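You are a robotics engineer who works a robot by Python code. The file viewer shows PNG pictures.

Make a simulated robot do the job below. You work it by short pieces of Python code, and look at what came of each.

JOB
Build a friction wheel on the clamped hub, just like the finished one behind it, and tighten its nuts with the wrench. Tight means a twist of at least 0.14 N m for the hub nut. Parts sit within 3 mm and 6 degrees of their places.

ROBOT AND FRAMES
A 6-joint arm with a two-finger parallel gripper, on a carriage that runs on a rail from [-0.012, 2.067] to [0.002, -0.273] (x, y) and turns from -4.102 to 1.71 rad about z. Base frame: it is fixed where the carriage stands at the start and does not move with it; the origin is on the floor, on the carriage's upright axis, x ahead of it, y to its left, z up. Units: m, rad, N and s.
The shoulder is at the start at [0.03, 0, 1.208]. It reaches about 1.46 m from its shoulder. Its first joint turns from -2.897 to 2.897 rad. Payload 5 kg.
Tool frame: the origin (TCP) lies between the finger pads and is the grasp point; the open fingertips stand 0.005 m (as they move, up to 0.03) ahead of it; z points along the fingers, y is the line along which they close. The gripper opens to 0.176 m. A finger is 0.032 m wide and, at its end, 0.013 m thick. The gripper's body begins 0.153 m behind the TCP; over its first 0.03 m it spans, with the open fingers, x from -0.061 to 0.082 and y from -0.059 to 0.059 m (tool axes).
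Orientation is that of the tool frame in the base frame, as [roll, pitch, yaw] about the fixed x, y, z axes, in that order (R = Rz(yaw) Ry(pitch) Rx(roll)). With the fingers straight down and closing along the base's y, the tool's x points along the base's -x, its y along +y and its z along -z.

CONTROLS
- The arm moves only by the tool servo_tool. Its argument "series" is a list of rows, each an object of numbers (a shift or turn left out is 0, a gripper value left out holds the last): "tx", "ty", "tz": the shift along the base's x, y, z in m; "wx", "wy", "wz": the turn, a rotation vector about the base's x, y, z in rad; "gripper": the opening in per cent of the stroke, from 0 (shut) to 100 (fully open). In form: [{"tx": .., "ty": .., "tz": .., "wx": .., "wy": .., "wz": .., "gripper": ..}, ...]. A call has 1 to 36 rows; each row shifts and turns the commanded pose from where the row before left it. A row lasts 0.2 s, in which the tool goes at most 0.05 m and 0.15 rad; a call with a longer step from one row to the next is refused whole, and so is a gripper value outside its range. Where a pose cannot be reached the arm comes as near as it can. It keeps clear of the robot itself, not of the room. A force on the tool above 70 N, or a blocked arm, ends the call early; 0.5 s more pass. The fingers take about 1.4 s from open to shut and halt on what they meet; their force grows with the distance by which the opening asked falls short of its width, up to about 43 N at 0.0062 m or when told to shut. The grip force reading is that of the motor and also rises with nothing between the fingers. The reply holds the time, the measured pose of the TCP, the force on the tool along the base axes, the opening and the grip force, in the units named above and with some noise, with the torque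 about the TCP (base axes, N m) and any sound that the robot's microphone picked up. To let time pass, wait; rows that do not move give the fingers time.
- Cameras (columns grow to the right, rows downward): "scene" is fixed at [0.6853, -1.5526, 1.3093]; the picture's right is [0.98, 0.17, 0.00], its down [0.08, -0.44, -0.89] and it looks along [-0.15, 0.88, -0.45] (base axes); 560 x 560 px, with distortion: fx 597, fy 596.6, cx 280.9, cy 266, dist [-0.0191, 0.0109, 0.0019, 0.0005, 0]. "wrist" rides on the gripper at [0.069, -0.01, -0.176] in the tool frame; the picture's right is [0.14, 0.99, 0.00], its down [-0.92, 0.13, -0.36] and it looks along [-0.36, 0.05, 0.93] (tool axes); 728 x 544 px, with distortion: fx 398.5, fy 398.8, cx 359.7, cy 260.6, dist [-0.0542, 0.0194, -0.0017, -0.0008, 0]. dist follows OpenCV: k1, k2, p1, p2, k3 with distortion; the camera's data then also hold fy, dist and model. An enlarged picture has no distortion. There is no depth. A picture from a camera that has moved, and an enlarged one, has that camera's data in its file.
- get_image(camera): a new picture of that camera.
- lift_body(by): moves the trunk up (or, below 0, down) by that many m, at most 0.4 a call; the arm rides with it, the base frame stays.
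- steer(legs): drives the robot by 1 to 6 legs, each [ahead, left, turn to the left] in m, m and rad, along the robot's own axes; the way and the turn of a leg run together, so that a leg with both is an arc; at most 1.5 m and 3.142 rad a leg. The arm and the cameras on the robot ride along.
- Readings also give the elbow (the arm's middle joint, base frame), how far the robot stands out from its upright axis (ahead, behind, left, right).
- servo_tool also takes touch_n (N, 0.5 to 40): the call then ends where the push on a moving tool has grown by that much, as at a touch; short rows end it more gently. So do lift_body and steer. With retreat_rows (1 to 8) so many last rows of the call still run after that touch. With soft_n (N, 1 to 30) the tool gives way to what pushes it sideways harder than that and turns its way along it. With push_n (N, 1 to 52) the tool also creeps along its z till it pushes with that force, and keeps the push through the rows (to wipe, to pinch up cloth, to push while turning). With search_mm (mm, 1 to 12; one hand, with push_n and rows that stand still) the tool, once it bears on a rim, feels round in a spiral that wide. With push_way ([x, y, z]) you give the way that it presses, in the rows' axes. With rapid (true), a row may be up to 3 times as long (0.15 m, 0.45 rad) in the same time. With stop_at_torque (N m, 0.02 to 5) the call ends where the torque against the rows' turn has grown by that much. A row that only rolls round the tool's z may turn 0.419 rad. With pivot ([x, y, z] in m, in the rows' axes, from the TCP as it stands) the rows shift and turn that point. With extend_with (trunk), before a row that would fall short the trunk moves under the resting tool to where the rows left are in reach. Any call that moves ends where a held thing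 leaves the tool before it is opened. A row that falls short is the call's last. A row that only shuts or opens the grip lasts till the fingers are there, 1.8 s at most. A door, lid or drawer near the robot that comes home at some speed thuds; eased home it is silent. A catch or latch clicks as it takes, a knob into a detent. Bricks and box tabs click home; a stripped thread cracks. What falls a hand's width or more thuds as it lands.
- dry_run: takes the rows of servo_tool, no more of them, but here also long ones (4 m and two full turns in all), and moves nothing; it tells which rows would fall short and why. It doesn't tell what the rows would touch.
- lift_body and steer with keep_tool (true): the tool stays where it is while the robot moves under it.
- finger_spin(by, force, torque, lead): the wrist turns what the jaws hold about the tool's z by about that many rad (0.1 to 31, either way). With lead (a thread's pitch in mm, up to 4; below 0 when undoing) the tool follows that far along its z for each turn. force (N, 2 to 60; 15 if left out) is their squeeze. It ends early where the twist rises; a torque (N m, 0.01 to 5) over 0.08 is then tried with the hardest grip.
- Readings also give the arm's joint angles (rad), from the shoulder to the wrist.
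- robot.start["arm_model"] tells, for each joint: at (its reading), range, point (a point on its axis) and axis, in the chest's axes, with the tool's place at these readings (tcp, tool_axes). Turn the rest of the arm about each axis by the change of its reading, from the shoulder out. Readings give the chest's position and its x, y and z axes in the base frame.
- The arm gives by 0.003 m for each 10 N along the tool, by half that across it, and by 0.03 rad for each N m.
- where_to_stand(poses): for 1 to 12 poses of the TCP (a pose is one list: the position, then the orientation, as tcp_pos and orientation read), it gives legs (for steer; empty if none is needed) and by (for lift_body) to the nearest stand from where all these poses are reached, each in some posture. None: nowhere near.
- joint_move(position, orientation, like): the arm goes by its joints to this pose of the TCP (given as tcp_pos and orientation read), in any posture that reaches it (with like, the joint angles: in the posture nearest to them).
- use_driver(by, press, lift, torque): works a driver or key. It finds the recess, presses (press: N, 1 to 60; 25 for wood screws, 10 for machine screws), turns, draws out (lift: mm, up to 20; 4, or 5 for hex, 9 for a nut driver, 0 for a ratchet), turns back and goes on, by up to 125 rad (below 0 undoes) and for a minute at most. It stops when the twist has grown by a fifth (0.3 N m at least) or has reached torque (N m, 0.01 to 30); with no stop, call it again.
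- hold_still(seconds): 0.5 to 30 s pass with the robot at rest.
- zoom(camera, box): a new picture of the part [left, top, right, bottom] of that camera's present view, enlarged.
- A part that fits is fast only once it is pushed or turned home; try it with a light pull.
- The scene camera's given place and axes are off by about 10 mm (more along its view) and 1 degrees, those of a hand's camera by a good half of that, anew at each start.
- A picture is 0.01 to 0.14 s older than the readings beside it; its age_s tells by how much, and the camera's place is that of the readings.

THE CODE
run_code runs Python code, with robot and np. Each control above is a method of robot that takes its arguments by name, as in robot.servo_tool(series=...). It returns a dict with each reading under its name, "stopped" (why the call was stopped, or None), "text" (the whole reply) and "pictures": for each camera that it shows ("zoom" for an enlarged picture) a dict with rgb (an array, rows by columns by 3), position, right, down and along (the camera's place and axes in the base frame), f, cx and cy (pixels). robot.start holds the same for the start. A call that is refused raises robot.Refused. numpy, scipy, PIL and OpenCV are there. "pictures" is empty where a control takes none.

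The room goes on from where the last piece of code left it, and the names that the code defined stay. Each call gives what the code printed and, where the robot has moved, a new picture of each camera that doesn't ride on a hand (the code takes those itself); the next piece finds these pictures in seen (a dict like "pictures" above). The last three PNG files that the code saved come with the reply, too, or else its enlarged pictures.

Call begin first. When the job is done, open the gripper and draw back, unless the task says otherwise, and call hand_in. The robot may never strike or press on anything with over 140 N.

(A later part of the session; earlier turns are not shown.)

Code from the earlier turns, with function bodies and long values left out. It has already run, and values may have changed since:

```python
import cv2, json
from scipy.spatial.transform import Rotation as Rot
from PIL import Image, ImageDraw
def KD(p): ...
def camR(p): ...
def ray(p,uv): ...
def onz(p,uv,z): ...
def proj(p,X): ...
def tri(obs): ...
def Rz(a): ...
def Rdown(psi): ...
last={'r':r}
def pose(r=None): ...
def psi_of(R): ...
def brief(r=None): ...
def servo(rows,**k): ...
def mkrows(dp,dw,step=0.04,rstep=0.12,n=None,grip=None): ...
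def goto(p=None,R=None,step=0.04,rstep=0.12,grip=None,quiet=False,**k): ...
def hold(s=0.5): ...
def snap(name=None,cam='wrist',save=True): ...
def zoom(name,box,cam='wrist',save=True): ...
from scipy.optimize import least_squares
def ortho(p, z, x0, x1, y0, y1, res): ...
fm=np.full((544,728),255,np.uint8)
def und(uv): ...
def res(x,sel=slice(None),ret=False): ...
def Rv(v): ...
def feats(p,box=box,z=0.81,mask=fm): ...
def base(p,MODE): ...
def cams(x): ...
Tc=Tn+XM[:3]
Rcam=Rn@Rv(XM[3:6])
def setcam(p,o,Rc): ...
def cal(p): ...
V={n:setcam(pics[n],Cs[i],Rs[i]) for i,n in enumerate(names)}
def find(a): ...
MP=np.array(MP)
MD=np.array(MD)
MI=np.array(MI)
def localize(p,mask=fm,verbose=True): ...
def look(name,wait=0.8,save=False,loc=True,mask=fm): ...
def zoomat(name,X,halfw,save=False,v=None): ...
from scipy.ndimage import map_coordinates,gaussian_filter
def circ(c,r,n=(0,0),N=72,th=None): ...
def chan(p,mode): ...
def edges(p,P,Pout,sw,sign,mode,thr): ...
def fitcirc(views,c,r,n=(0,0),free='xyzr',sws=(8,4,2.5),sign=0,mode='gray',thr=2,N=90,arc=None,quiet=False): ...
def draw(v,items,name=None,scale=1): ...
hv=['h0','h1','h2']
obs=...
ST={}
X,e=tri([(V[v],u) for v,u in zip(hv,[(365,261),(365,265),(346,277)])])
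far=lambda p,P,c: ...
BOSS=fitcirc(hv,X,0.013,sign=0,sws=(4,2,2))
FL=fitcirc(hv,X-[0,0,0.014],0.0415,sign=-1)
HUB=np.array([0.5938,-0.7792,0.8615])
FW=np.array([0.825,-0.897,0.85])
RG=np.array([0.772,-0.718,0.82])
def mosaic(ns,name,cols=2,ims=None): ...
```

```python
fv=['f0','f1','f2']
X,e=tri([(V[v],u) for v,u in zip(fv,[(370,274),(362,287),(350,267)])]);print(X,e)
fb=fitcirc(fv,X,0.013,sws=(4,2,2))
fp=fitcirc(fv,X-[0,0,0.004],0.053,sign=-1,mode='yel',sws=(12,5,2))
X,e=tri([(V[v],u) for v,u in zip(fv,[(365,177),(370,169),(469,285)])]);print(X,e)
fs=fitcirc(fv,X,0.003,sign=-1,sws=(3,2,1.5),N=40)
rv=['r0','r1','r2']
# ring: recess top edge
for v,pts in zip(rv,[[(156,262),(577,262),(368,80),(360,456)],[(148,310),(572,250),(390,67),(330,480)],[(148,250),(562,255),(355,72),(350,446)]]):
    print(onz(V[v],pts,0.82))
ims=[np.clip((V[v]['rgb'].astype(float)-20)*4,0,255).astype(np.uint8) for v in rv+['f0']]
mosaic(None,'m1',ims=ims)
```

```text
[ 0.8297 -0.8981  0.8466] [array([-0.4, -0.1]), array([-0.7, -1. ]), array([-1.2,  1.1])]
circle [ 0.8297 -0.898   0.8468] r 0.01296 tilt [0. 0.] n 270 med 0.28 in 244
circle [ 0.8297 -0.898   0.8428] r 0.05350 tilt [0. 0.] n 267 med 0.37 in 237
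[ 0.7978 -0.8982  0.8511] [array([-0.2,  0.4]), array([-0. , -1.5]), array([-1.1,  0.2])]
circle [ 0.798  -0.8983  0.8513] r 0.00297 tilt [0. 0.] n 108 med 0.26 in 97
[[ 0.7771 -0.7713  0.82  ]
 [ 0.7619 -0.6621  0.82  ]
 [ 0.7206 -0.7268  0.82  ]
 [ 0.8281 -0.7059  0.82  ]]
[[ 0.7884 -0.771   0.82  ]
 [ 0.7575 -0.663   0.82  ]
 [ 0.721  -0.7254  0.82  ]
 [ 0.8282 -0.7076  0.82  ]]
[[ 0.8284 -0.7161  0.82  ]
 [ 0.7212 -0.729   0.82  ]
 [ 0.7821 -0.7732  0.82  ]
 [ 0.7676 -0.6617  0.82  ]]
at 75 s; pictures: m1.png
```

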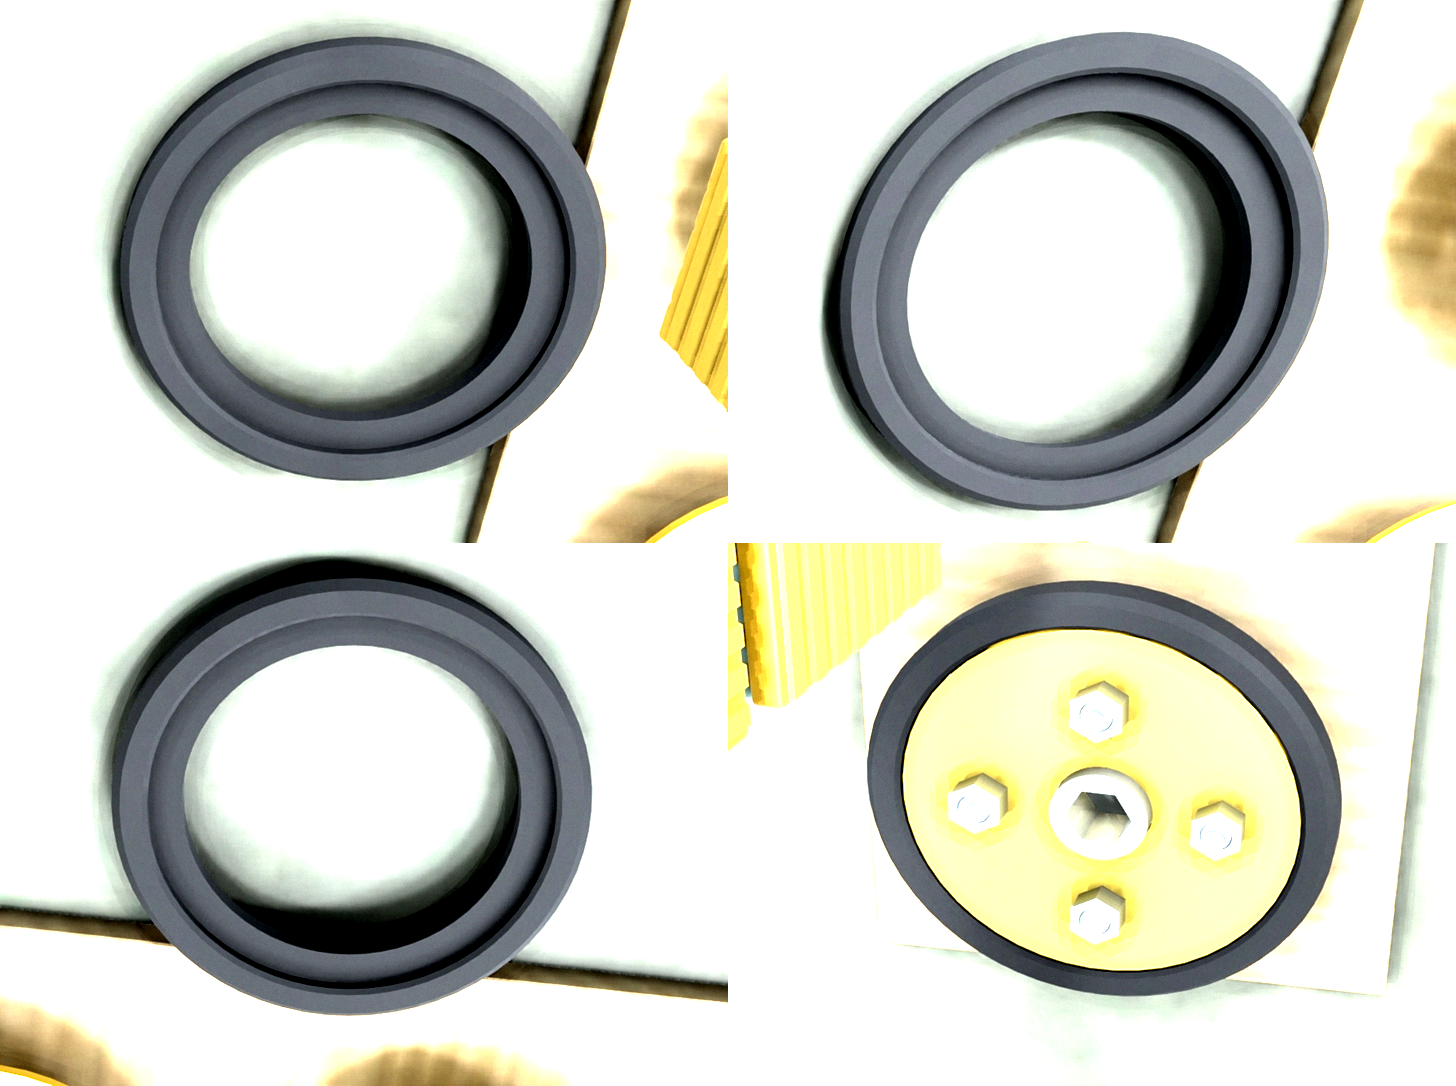

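```python
c0=[0.7745,-0.7175,0.818]
r1=fitcirc(rv,c0,0.0555,n=(0.07,0),free='xyzrab',sign=1,mode='log',thr=0.7,sws=(6,4,2,2))
r2=fitcirc(rv,r1[:3],0.061,n=r1[4:],free='xyzrab',sign=-1,mode='log',thr=0.7,sws=(4,3,2))
r3=fitcirc(rv,r1[:3]-[0,0,0.003],0.046,n=r1[4:],free='xyzrab',sign=0,mode='log',thr=0.7,sws=(6,3,2))
r4=fitcirc(rv,r1[:3]-[0,0,0.002],0.064,n=r1[4:],free='xyzrab',sign=1,mode='log',thr=1.5,sws=(5,3,2))
mosaic(None,'m1',ims=[np.clip((draw(v,[r1,r2,r3,r4]).astype(float)-20)*4,0,255).astype(np.uint8) for v in rv])
P1=np.array([0.728,-0.58,0.83]);P2=np.array([0.868,-0.58,0.83])
goto([0.80,-0.68,0.96],Rdown(np.radians(90)),quiet=True); look('e6',save=True); zoomat('p1a',P1,0.062); zoomat('p2a',P2,0.062)
```

```text
circle [ 0.7751 -0.7172  0.8183] r 0.05396 tilt [ 4.47 -0.1 ] n 262 med 0.39 in 216
circle [ 0.7752 -0.7176  0.8194] r 0.06067 tilt [ 4.84 -0.4 ] n 142 med 0.25 in 111
circle [ 0.7751 -0.717   0.8156] r 0.04491 tilt [ 4.67 -0.15] n 256 med 0.37 in 216
circle [ 0.7755 -0.7174  0.8153] r 0.06404 tilt [5.75 0.17] n 181 med 0.47 in 143
loc n 67 med 0.27 d [ 0.6   1.26  0.56  0.35 -0.47  0.83]
at 77 s; pictures: scene, m1.png, e6.png
```

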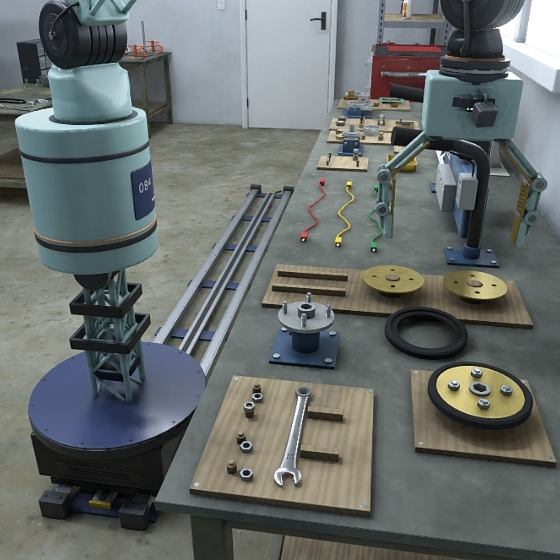

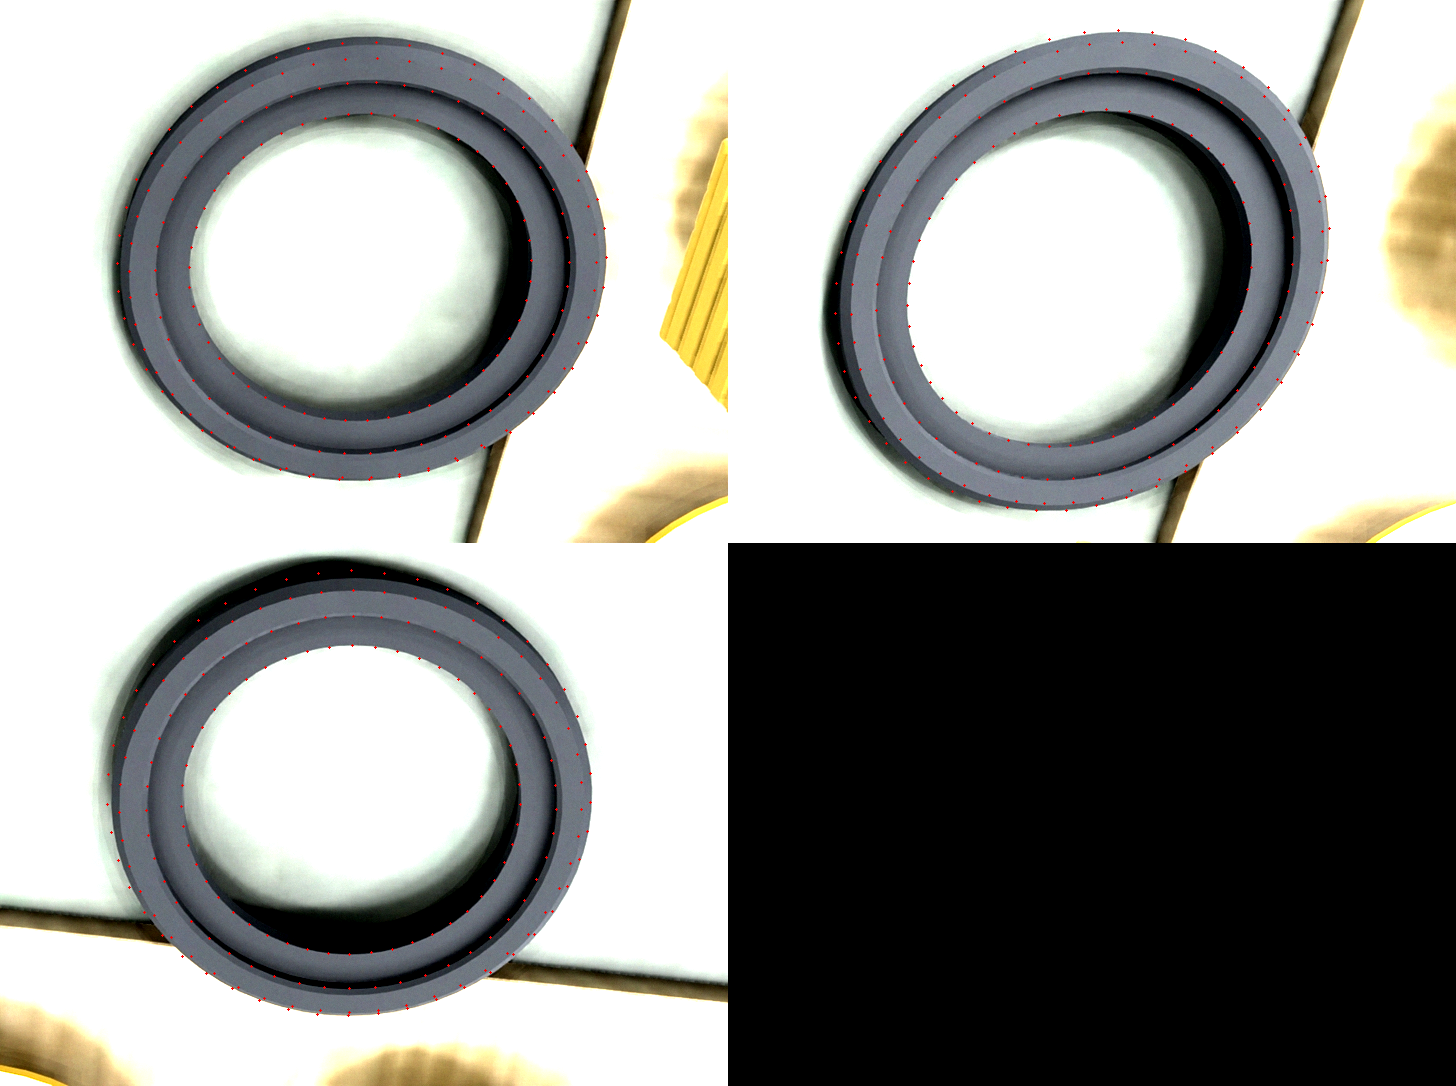

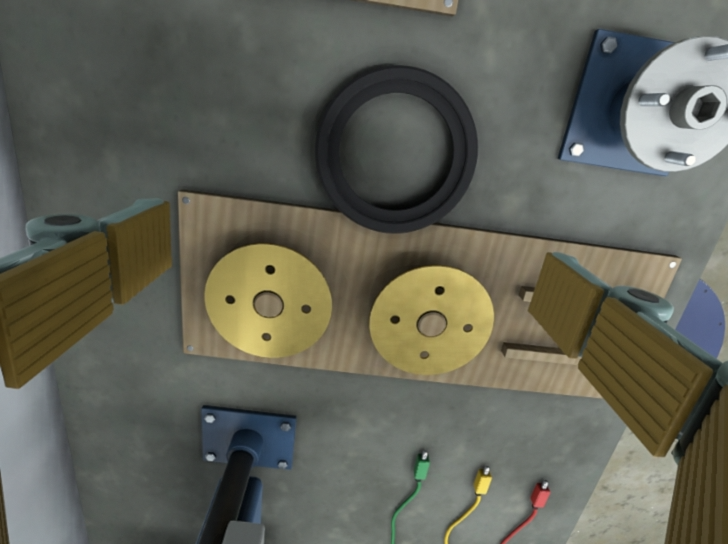

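```python
RINGC=np.array([0.7751,-0.717,0.8126])
goto([0.76,-0.60,0.96],Rdown(np.radians(90)),quiet=True); look('e7',save=True); zoomat('p1b',P1,0.062); zoomat('p2b',P2,0.062)
def fitplate(vs,c,ang=0,tilt=False,free=None):
    x=fitcirc(vs,c,0.0535,sign=-1,mode='yel',sws=(20,8,3,2),free=free or ('xyzrab' if tilt else 'xyzr'))
    H=[]
    for k in range(4):
        a=ang+k*np.pi/2
        H.append(fitcirc(vs,x[:3]+Rv([x[4],x[5],0])@(0.032*np.array([np.cos(a),np.sin(a),0])),0.0042,n=x[4:],sign=1,mode='yel',free='xyr',sws=(8,4,2),N=40))
    H=np.array(H); c=H[:,:3].mean(0)
    an=np.angle(sum((h[0]-c[0]+1j*(h[1]-c[1]))*np.exp(-1j*k*np.pi/2) for k,h in enumerate(H)))
    print('holes centre',c,'angle',np.degrees(an))
    return x,H,an
pl1=fitplate(['p1a','p1b'],P1);pl2=fitplate(['p2a','p2b'],P2)
mosaic(None,'m1',ims=[draw(v,[pl[0]]+list(pl[1])) for v,pl in [('p1a',pl1),('p1b',pl1),('p2a',pl2),('p2b',pl2)]])
```

```text
loc n 71 med 0.36 d [ 0.66  0.8  -0.75  0.33 -0.3   1.14]
circle [ 0.7226 -0.5831  0.837 ] r 0.05344 tilt [0. 0.] n 180 med 0.25 in 180
circle [ 0.7546 -0.5829  0.837 ] r 0.00424 tilt [0. 0.] n 76 med 0.19 in 75
circle [ 0.7226 -0.5515  0.837 ] r 0.00391 tilt [0. 0.] n 69 med 0.55 in 56
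circle [ 0.6907 -0.5834  0.837 ] r 0.00412 tilt [0. 0.] n 68 med 0.41 in 54
circle [ 0.7228 -0.6151  0.837 ] r 0.00423 tilt [0. 0.] n 78 med 0.28 in 76
holes centre [ 0.7227 -0.5833  0.837 ] angle 0.35815762428255954
circle [ 0.8628 -0.5821  0.8366] r 0.05350 tilt [0. 0.] n 164 med 0.22 in 154
circle [ 0.8949 -0.5819  0.8366] r 0.00426 tilt [0. 0.] n 74 med 0.18 in 71
circle [ 0.8623 -0.5506  0.8366] r 0.00376 tilt [0. 0.] n 65 med 0.56 in 47
circle [ 0.8307 -0.5824  0.8366] r 0.00417 tilt [0. 0.] n 68 med 0.27 in 57
circle [ 0.863  -0.6141  0.8366] r 0.00425 tilt [0. 0.] n 76 med 0.18 in 72
holes centre [ 0.8627 -0.5822  0.8366] angle 0.5536410497396234
at 79 s; pictures: scene, e7.png, m1.png
```

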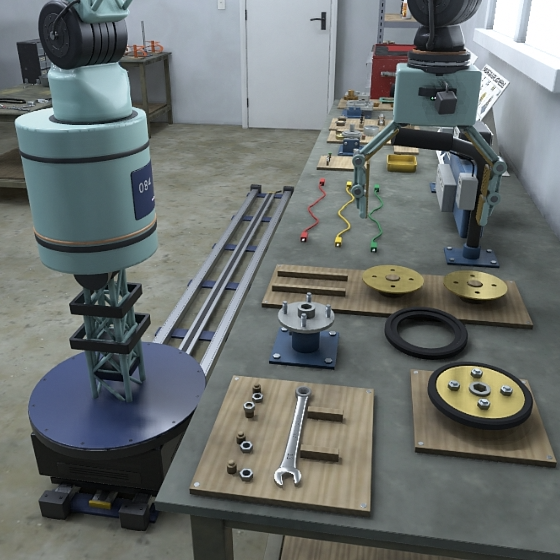

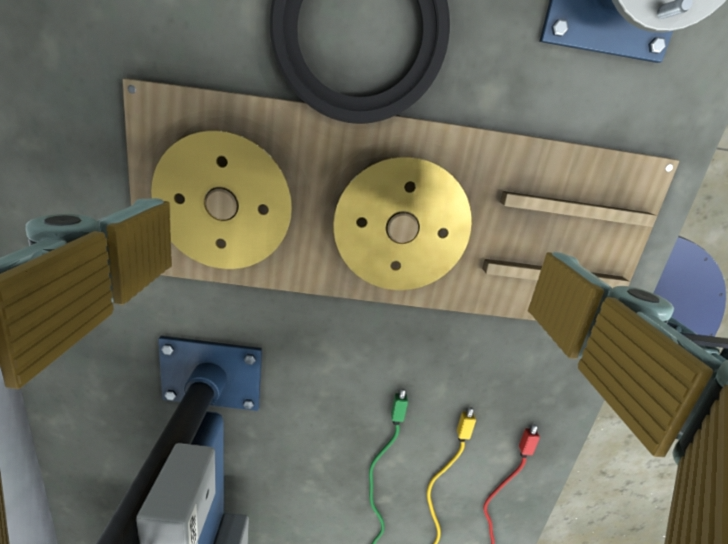

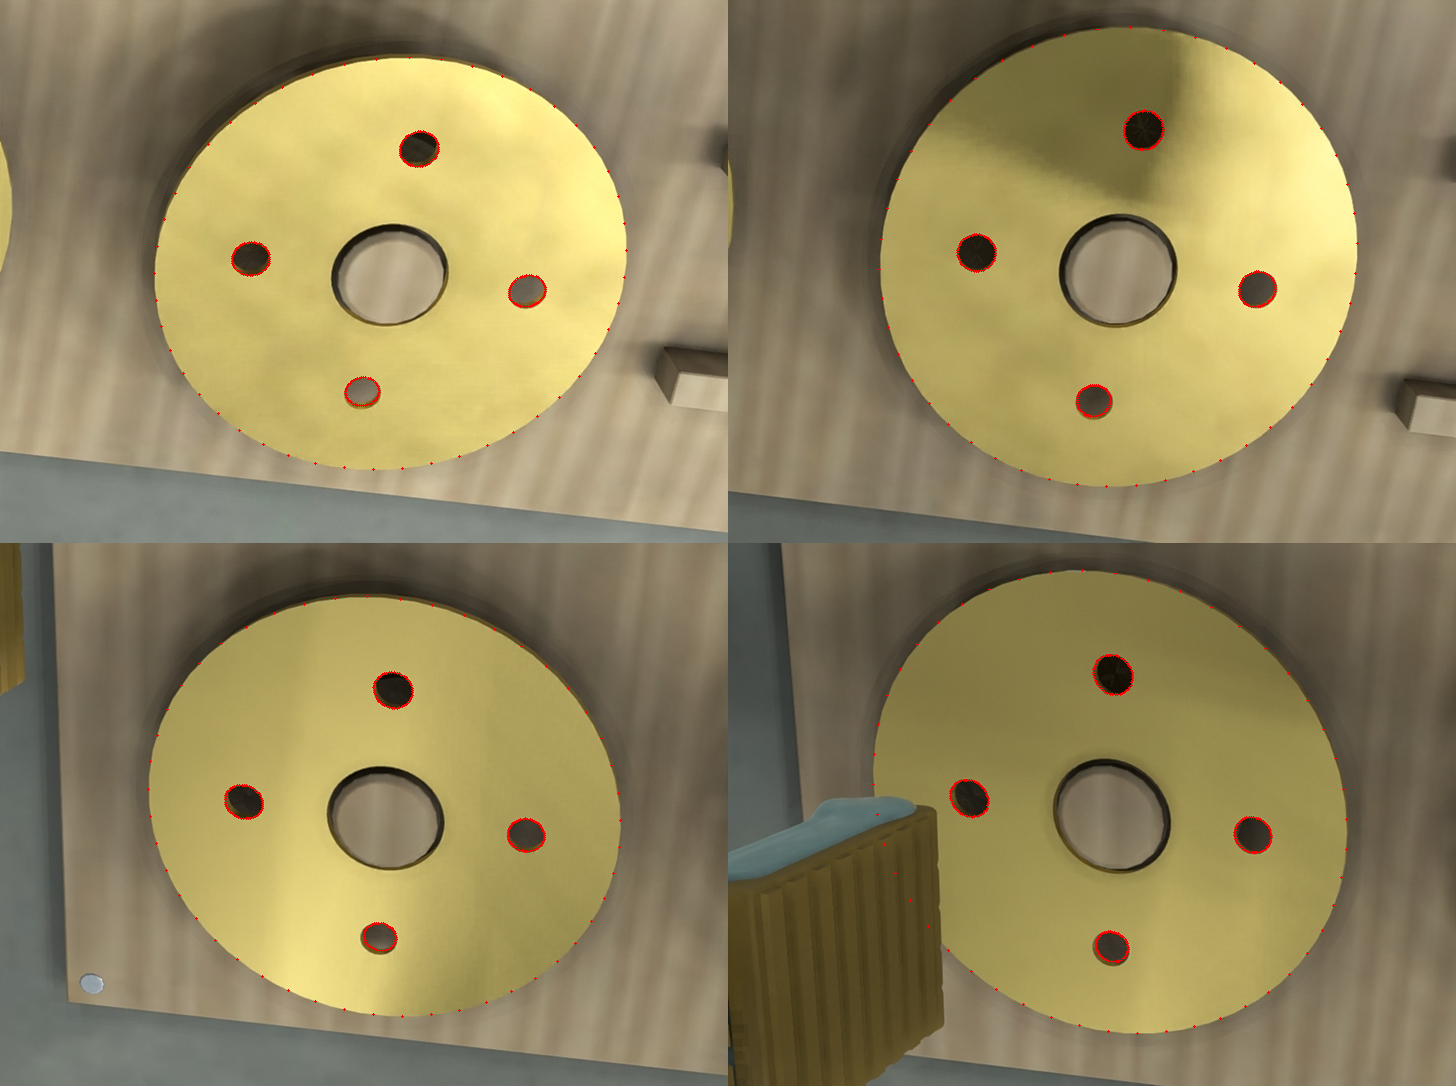

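```python
goto([0.7226,-0.60,0.96],Rdown(np.radians(90)),quiet=True)
def grip(w=None,pct=None,n=1):
    pct=w/0.176*100 if pct is None else pct
    r=servo([{'gripper':float(np.clip(pct,0,100))}]*n); return r
def toolcam(p):
    q=dict(p); q['position']=Tc; q['right'],q['down'],q['along']=Rcam.T; return q
def zoomtool(name,X,halfw):
    v=last['v']; p=zoomat(name,v['pt']+v['Rt']@np.array(X),halfw); V[name+'_t']=toolcam(p); return p
ims=[]
for w in (0.135,0.107,0.013):
    grip(w); look('g',loc=False); brief()
    if w>0.05:
        for s,n in ((-1,'L'),(1,'R')):
            zoomtool(f'g{int(w*1000)}{n}',[0,s*w/2,0.012],0.022); ims.append(V[f'g{int(w*1000)}{n}']['rgb'])
    else:
        zoomtool('g13',[0,0,0.02],0.022); ims.append(V['g13']['rgb']); ims.append(V['g']['rgb'])
mosaic(None,'m1',ims=ims)
```

```text
t 81.6 p [ 0.7227 -0.599   0.9595] psi 89.5 zax [ 0.0004 -0.004  -1.    ] F [0.2, -0.6, 0.3] T [0.02, 0.02, 0.04] op 0.1353 gf 0.0 stop: None
t 83.2 p [ 0.7227 -0.599   0.9595] psi 89.5 zax [ 0.0004 -0.004  -1.    ] F [-0.7, 0.2, -0.2] T [0.02, 0.02, 0.0] op 0.1071 gf 0.0 stop: None
t 85.4 p [ 0.7227 -0.599   0.9595] psi 89.5 zax [ 0.0004 -0.004  -1.    ] F [0.3, -0.5, -0.2] T [-0.02, 0.0, 0.02] op 0.0128 gf 0.1 stop: None
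at 85 s; pictures: scene, m1.png
```

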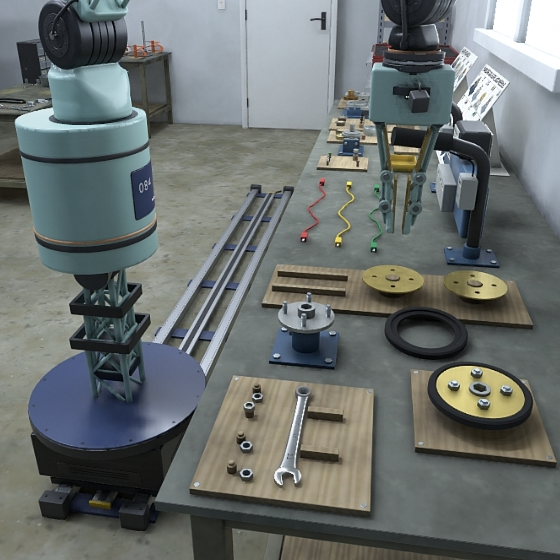

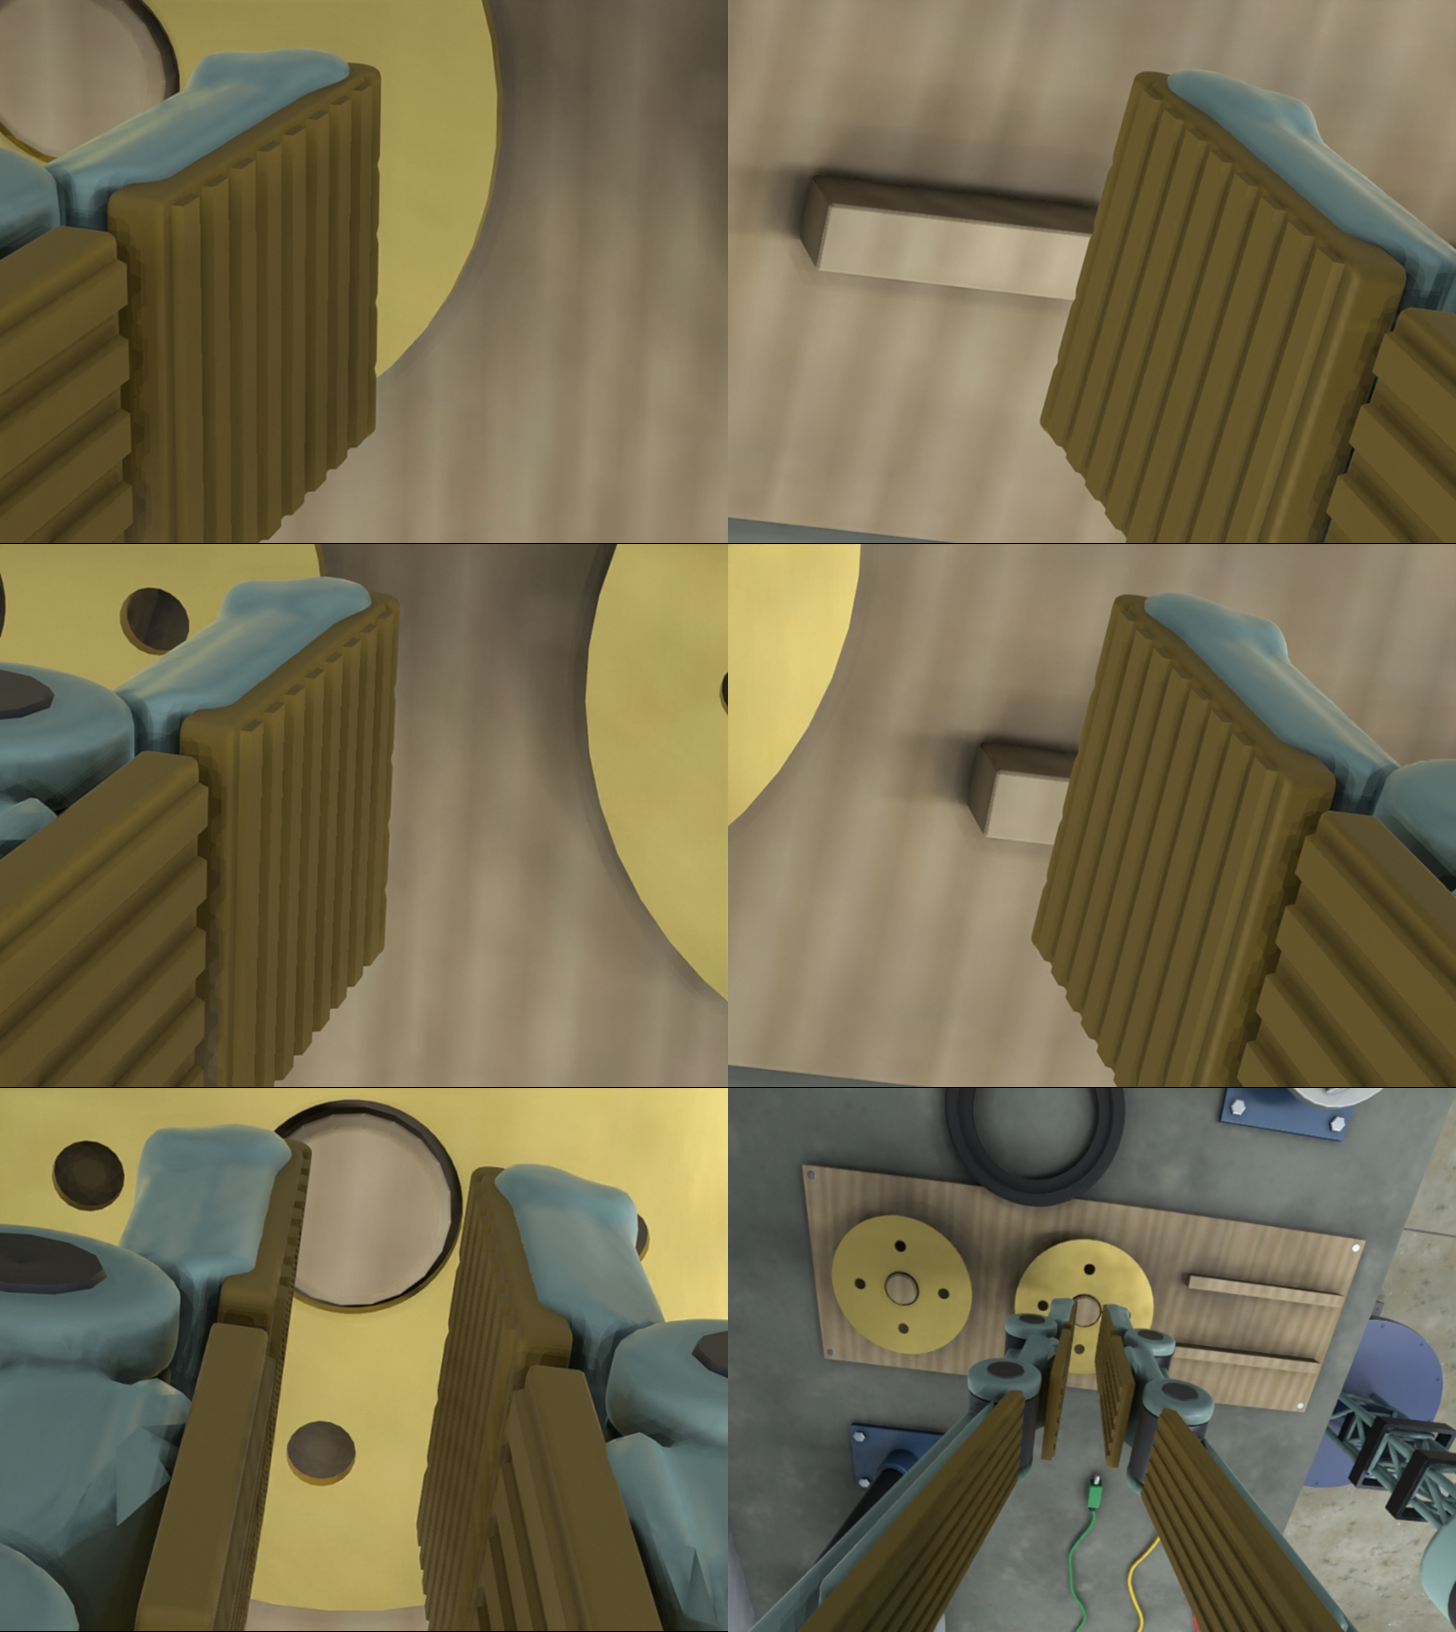

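```python
def onplane(p,uv,ax,val):
    d=ray(p,uv);o=np.array(p['position']);t=(val-o[ax])/d[...,ax];return o+d*np.asarray(t)[...,None]
for n,w,s,pts in [('g135L',0.1353,-1,[(381,68),(375,432)]),('g135R',0.1353,1,[(406,73),(311,425)]),('g107L',0.1071,-1,[(400,53),(384,408)]),('g107R',0.1071,1,[(386,52),(302,398)])]:
    print(n,onplane(V[n+'_t'],pts,1,s*w/2)*1000)
print(onplane(V['g13_t'],[(311,60),(471,80)],0,0.016)*1000,onplane(V['g13_t'],[(417,440)],1,0.0064)*1000)
pp=toolcam(V['e7']);print(onplane(pp,[(170,202),(171,268)],1,-0.0879)*1000,onplane(pp,[(546,253),(528,309)],1,0.0879)*1000)
```

```text
g135L [[ 16.4542 -67.65    14.8484]
 [-15.5024 -67.65    14.7687]]
g135R [[ 16.3271  67.65    14.2708]
 [-15.1821  67.65    13.8198]]
g107L [[ 16.4899 -53.55    20.4934]
 [-15.5122 -53.55    20.5234]]
g107R [[ 16.4858  53.55    19.5759]
 [-15.0581  53.55    19.3089]]
[[16.     -6.4192 23.8078]
 [16.      6.5928 24.282 ]] [[-13.698    6.4     19.1804]]
[[ 16.2734 -87.9      0.6603]
 [-15.6961 -87.9     -0.6649]] [[ 15.9892  87.9     -0.0526]
 [-14.0244  87.9     -0.3297]]
at 85 s; pictures: none, as the robot has not moved
```

```python
grip(0.122)
def fmask(w):
    # mask of fingers for opening w
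    m=np.full((544,728),255,np.uint8); p=toolcam(V['e7'])
    for s in (-1,1):
        pts=[[x,s*y,z] for x in(-0.02,0.021) for y,z in ((w/2-0.002,0.028),(w/2+0.017,0.028),(w/2-0.002,-0.055),(w/2+0.035,-0.02),(w/2+0.035,-0.06))]
        cv2.fillConvexPoly(m,cv2.convexHull(np.clip(proj(p,np.array(pts)),-2000,2000).astype(np.int32)),0)
        pts=[[x,s*y,z] for x in(-0.02,0.021) for y,z in ((w/2-0.002,-0.05),(w/2+0.035,-0.05),(0.02+w*0.2,-0.11),(0.045+w*0.2,-0.11))]
        cv2.fillConvexPoly(m,cv2.convexHull(np.clip(proj(p,np.array(pts)),-2000,2000).astype(np.int32)),0)
    return m
def vlook(name='v',wait=0.8,save=False,verbose=True,loc=True):
    if wait: hold(wait)
    p=cal(snap())
    if loc: p=localize(p,fmask(last['r']['opening']),verbose)
    V[name]=p; last['v']=p
    if save: Image.fromarray(p['rgb']).save(name+'.png')
    if verbose: print('  vis p',np.round(p['pt'],5),'psi %.2f'%np.degrees(psi_of(p['Rt'])),'zax',p['Rt'][:2,2],'| read',p['tcp'])
    return p
def rel(dp=(0,0,0),dw=(0,0,0),step=0.04,rstep=0.12,n=None,grip=None,**k):
    rows=mkrows(np.array(dp,float),np.array(dw,float),step,rstep,n,grip)
    while rows:
        r=servo(rows[:36],**k); rows=rows[36:]
        if r['stopped']: break
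    return r
def vgoto(p,R,v=None,**k):
    v=v or last['v']
    return rel(np.array(p)-v['pt'],Rot.from_matrix(R@v['Rt'].T).as_rotvec(),**k)
PS=np.radians(90.35)
T=[0.7226,-0.5831,0.885]
goto(T,Rdown(PS),quiet=True); vlook()
for i in range(3):
    vgoto(T,Rdown(PS)); vlook()
for d in ([0.0005,0,0],[0.0005,0,0],[-0.0005,0,0],[-0.0005,0,0],[0,0.0005,0],[0,-0.0005,0]):
    print(d); rel(d); vlook(save=True)
```

```text
loc n 50 med 0.39 d [ 0.64  0.63 -0.61  0.03 -1.5   1.67]
  vis p [ 0.7242 -0.583   0.8849] psi 90.70 zax [-0.002 -0.002] | read [ 0.7237 -0.584   0.8862]
loc n 47 med 0.42 d [ 0.61  1.14 -0.78 -0.19 -0.74  1.88]
  vis p [ 0.7225 -0.5834  0.8848] psi 90.73 zax [-0.0028 -0.002 ] | read [ 0.7216 -0.5842  0.8862]
loc n 41 med 0.39 d [ 0.2   1.18 -0.73  0.15 -0.01  1.52]
  vis p [ 0.7223 -0.5831  0.885 ] psi 89.95 zax [0.006  0.0038] | read [ 0.7216 -0.584   0.8864]
loc n 44 med 0.47 d [ 0.93  0.93 -1.42 -0.02 -0.27  0.15]
  vis p [ 0.7225 -0.5833  0.8852] psi 90.50 zax [-0.0037  0.0022] | read [ 0.7217 -0.5841  0.8864]
[0.0005, 0, 0]
loc n 46 med 0.43 d [ 1.07  0.88 -0.88  0.06 -0.32  0.42]
  vis p [ 0.7236 -0.5832  0.8851] psi 90.49 zax [-0.0036  0.0023] | read [ 0.7226 -0.584   0.8862]
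[0.0005, 0, 0]
loc n 44 med 0.46 d [ 1.1   0.89 -0.88  0.14 -0.14  0.81]
  vis p [ 0.7236 -0.5831  0.8851] psi 90.51 zax [-0.0038  0.0024] | read [ 0.7226 -0.584   0.8862]
[-0.0005, 0, 0]
loc n 44 med 0.46 d [ 1.05  0.93 -0.89  0.01 -0.29  0.39]
  vis p [ 0.7236 -0.5831  0.8851] psi 90.49 zax [-0.0036  0.0022] | read [ 0.7227 -0.584   0.8862]
[-0.0005, 0, 0]
loc n 47 med 0.4 d [ 0.54  1.19 -1.24  0.1  -0.31  0.87]
  vis p [ 0.7226 -0.5832  0.8851] psi 90.51 zax [-0.0034  0.0024] | read [ 0.7215 -0.584   0.8867]
[0, 0.0005, 0]
loc n 39 med 0.4 d [ 0.43  0.4  -0.56 -0.22 -1.36 -0.05]
  vis p [ 0.7223 -0.5823  0.885 ] psi 90.45 zax [-0.002  0.002] | read [ 0.7213 -0.5828  0.8858]
[0, -0.0005, 0]
loc n 50 med 0.39 d [ 0.94  0.49 -0.65 -0.18 -0.78  0.01]
  vis p [ 0.7226 -0.5833  0.8851] psi 90.49 zax [-0.0039  0.0025] | read [ 0.7222 -0.5832  0.8859]
at 99 s; pictures: scene, v.png
```

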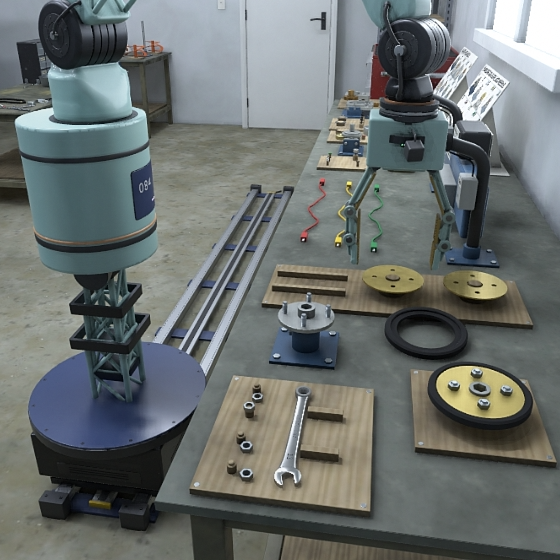

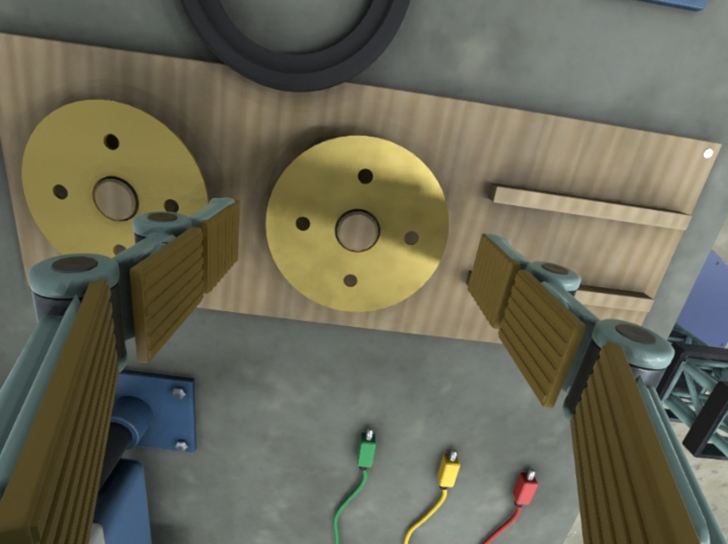

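```python
T=[0.7226,-0.5831,0.849]
vgoto(T,Rdown(PS),step=0.005,touch_n=6); brief(); vlook(save=True)
```

```text
t 101.6 p [ 0.7227 -0.5831  0.8503] psi 90.5 zax [-0.0046  0.003  -1.    ] F [-0.3, 0.0, 0.7] T [0.01, -0.02, 0.0] op 0.1218 gf 0.1 stop: None
loc n 38 med 0.51 d [ 0.32  0.7  -0.98  0.15 -0.45  0.77]
  vis p [ 0.7224 -0.5833  0.849 ] psi 90.46 zax [-0.0036  0.0019] | read [ 0.7228 -0.5831  0.8502]
at 102 s; pictures: scene, v.png
```

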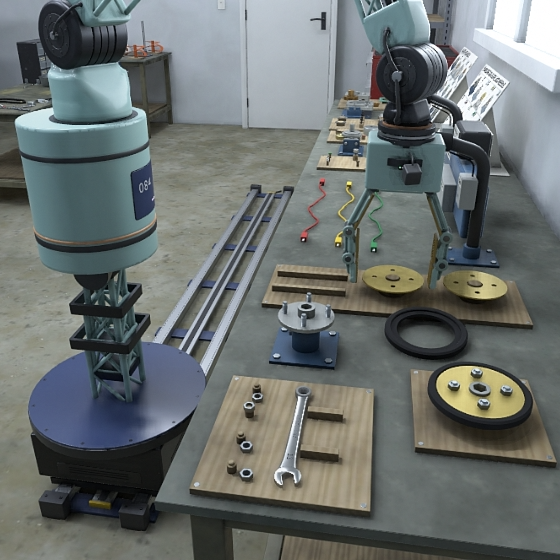

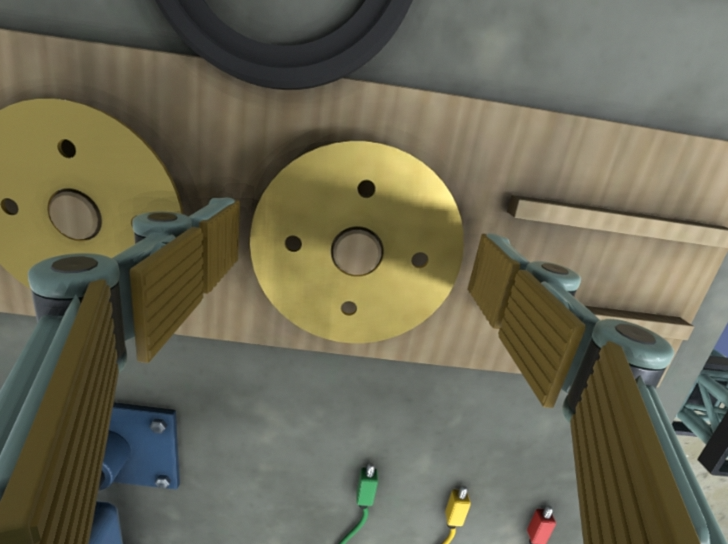

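```python
grip(0.111); brief()
grip(0.100); brief(); vlook(save=True); brief()
zoomat('z0',[0.7226,-0.5831,0.837],0.058,True)
```

```text
t 103.2 p [ 0.7228 -0.5831  0.8502] psi 90.5 zax [-0.0046  0.002  -1.    ] F [0.1, -0.1, -0.9] T [0.04, -0.01, 0.02] op 0.1113 gf 0.0 stop: None
t 104.0 p [ 0.7228 -0.5831  0.8502] psi 90.5 zax [-0.0026  0.002  -1.    ] F [-1.0, 0.3, 0.5] T [-0.01, -0.07, 0.01] op 0.1049 gf 33.3 stop: None
loc n 37 med 0.55 d [ 0.33  0.68 -0.93 -0.13 -0.18  1.  ]
  vis p [ 0.7224 -0.5833  0.8491] psi 90.47 zax [-0.0022  0.0022] | read [ 0.7228 -0.5831  0.8503]
t 104.8 p [ 0.7228 -0.5831  0.8503] psi 90.5 zax [-0.0026  0.003  -1.    ] F [0.9, -0.1, -0.1] T [-0.03, -0.02, 0.01] op 0.1049 gf 33.6 stop: None
at 105 s; pictures: scene, v.png, z0.png
```

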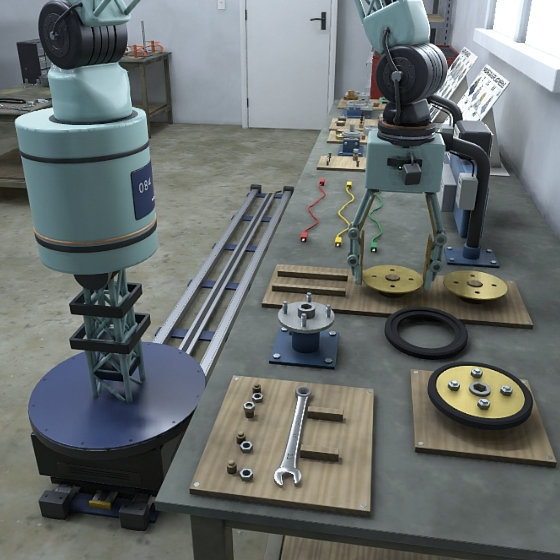

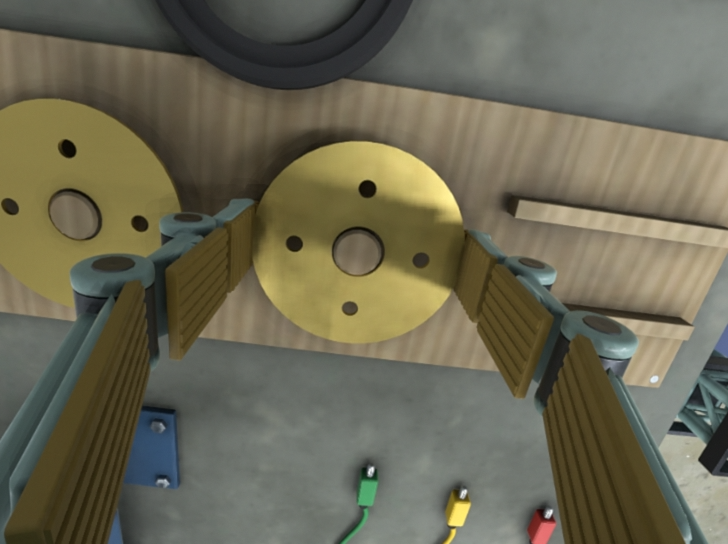

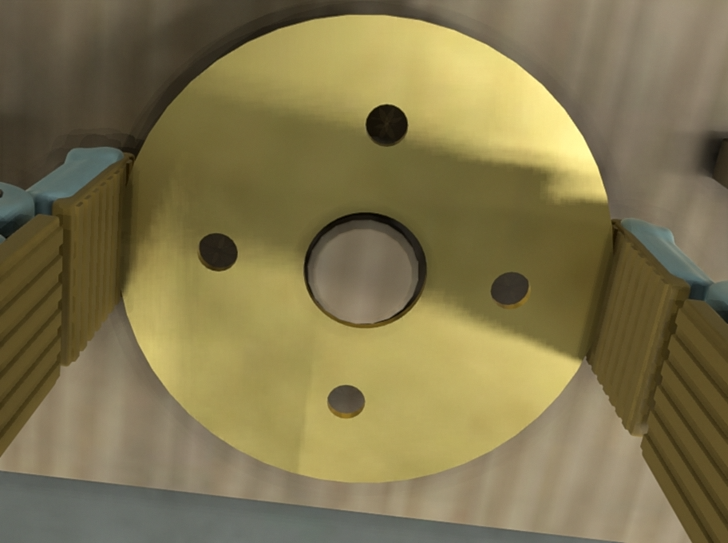

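```python
rel([0,0,0.012],step=0.002); brief()
rel([0,0,0.07],step=0.015); hold(0.8); brief()
goto([HUB[0],HUB[1],0.925],Rdown(PS),step=0.02); vlook(save=True)
zoomtool('z0',[0,0,0.013],0.058)
def fitmodel(views,x0,parts,free=range(6),sws=(6,3,2),quiet=False,prior=None):
    # x: c(3), tilt(2), yaw ; parts: (local centre, r, sign, mode, N, side) side: 0 all, 1 far side only, -1 near side only
    x=np.array(x0,float); free=list(free)
    def pts(x,q,k=1.0):
        M=Rv([x[3],x[4],0])@Rz(x[5]); return x[:3]+circ(q[0],q[1]*k,N=q[4])@M.T, x[:3]+M@np.array(q[0])
    for sw in sws:
        E=[]
        for v in views:
            p=V[v]
            for q in parts:
                P,c=pts(x,q); e,nr,ok=edges(p,P,pts(x,q,1.05)[0],sw,q[2],q[3],q[6] if len(q)>6 else 2)
                if q[5]:
                    d=(c-p['position'])[:2]; u=((P-c)[:,:2]@d)/q[1]/abs((c-p['position'])[2])
                    ok&=(u*q[5]>-0.03)
                E.append((p,q,e,nr,ok))
        def rr(y):
            z=x.copy();z[free]=y
            o=[((proj(p,pts(z,q)[0])-e)*nr).sum(1)[ok] for p,q,e,nr,ok in E]
            return np.concatenate(o)
        s=least_squares(rr,x[free],loss='cauchy',f_scale=max(0.4,sw/5),x_scale=0.001); x[free]=s.x
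    if not quiet: print('model c',np.round(x[:3],5),'tilt',np.round(np.degrees(x[3:5]),2),'yaw %.2f'%np.degrees(x[5]),'n',len(s.fun),'med %.2f'%np.median(abs(s.fun)),'in',int((abs(s.fun)<1).sum()))
    return x,[pts(x,q)[0] for q in parts]
PLATE=[([0,0,0],0.0535,-1,'yel',120,0)]+[([0.032*np.cos(a),0.032*np.sin(a),0],0.00425,1,'yel',32,-1) for a in np.arange(4)*np.pi/2]
xp,it=fitmodel(['z0_t'],[0,0,0.012,0,0,0],PLATE,sws=(10,5,2,2)); draw('z0_t',it,'z0')
```

```text
t 106.5 p [ 0.7231 -0.5842  0.8623] psi 90.5 zax [-0.0046  0.002  -1.    ] F [0.3, 0.8, -2.4] T [-0.01, -0.05, 0.0] op 0.1049 gf 33.3 stop: None
t 108.7 p [ 0.7228 -0.5839  0.9323] psi 90.5 zax [-0.0046  0.002  -1.    ] F [0.5, -0.6, -1.6] T [0.0, -0.01, 0.0] op 0.1049 gf 33.0 stop: None
t 111.5 p [ 0.5933 -0.78    0.9245] psi 89.9 zax [ 0.0026  0.001  -1.    ] F [-0.2, 0.0, -1.6] T [0.06, -0.04, -0.01] op 0.1049 gf 33.6 stop: None
loc n 95 med 0.24 d [ 0.22  0.79 -0.2   0.69 -0.62  0.71]
  vis p [ 0.5934 -0.7787  0.9242] psi 89.91 zax [ 0.0008 -0.0027] | read [ 0.5938 -0.7796  0.9246]
model c [-0.0002  0.0001  0.0127] tilt [-0.08 -0.29] yaw 0.01 n 172 med 0.24 in 170
at 112 s; pictures: scene, v.png, z0.png
```

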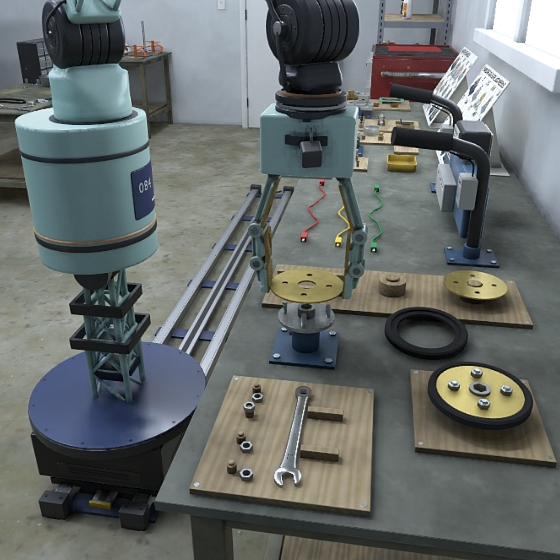

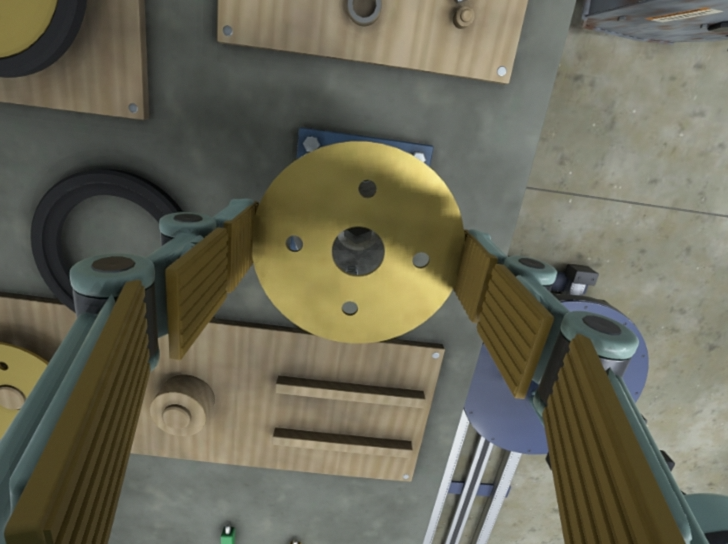

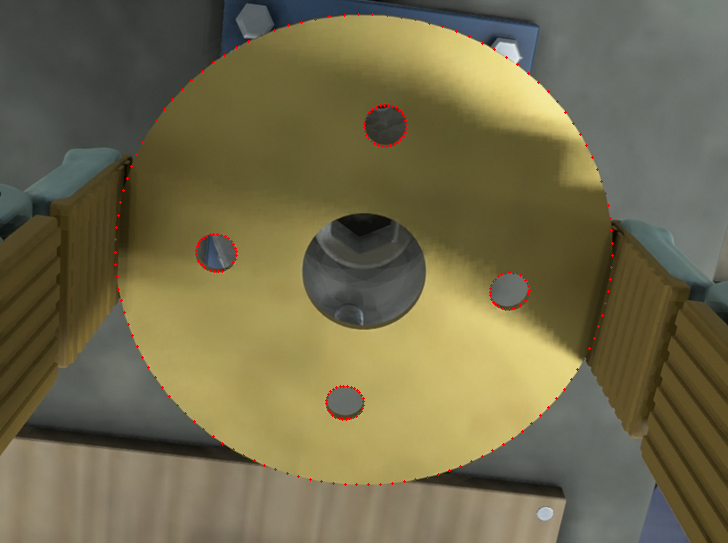

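```python
PS=np.radians(90.33)
T=[HUB[0],HUB[1]-0.0002,0.898]
vgoto(T,Rdown(PS),step=0.005,touch_n=4); brief(); v=vlook()
def plateworld(xp,v): return v['pt']+v['Rt']@xp[:3]
print(plateworld(xp,v)-HUB)
zoomtool('z0',[0,0,0.013],0.04)
draw('z0',[circ(s[:3],0.003,N=16) for s in ST.values()]+[BOSS],'z0');
```

```text
t 113.9 p [ 0.5934 -0.7783  0.8972] psi 90.5 zax [ 0.0006 -0.002  -1.    ] F [0.3, 0.3, -1.3] T [-0.02, -0.04, 0.02] op 0.1049 gf 33.2 stop: None
loc n 99 med 0.24 d [-0.12  0.93 -0.84  0.68 -0.07 -0.6 ]
  vis p [ 0.5937 -0.7793  0.8977] psi 90.41 zax [ 0.0011 -0.0019] | read [ 0.5941 -0.7803  0.8979]
[-0.0002  0.      0.0234]
at 115 s; pictures: scene, z0.png
```

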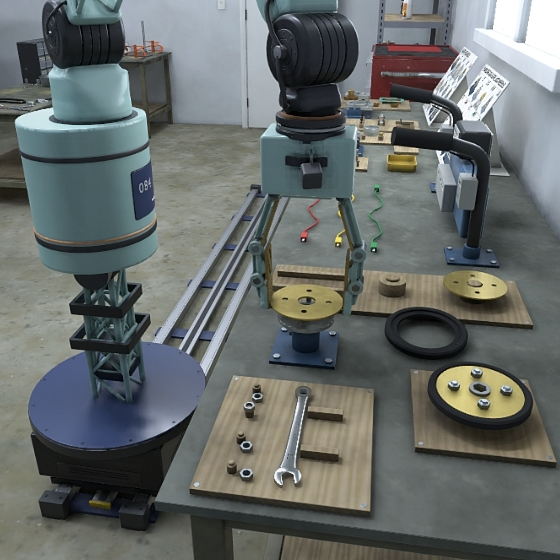

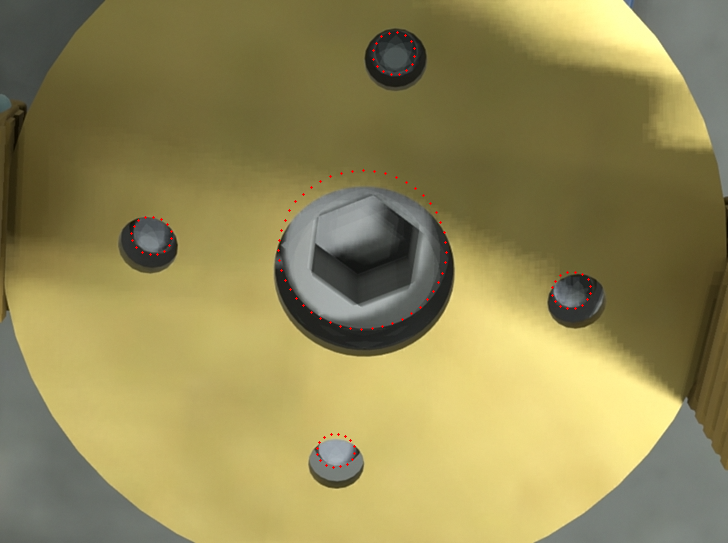

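```python
r=rel([0,0,-0.008],step=0.0007,touch_n=5); brief(); v=vlook(); brief(); print(plateworld(xp,v)-HUB)
zoomtool('z0',[0,0,0.013],0.058);x2,it=fitmodel(['z0_t'],xp,PLATE); draw('z0_t',[],'z0');
```

```text
t 117.6 p [ 0.5929 -0.7791  0.8873] psi 90.5 zax [ 0.0026 -0.002  -1.    ] F [1.7, -0.7, -2.1] T [-0.01, -0.04, 0.02] op 0.1049 gf 33.6 stop: None
loc n 88 med 0.23 d [ 0.38 -0.12  0.28  0.41 -0.55 -0.89]
  vis p [ 0.5933 -0.7801  0.8889] psi 90.41 zax [ 0.0011 -0.0018] | read [ 0.5929 -0.7792  0.8878]
t 118.4 p [ 0.5929 -0.7792  0.8878] psi 90.5 zax [ 0.0006 -0.002  -1.    ] F [-0.5, -0.6, -1.0] T [-0.01, -0.01, 0.0] op 0.1049 gf 32.9 stop: None
[-0.0006 -0.0007  0.0147]
model c [-0.0002  0.0001  0.0126] tilt [-0.11 -0.08] yaw 0.07 n 172 med 0.26 in 169
at 118 s; pictures: scene, z0.png
```

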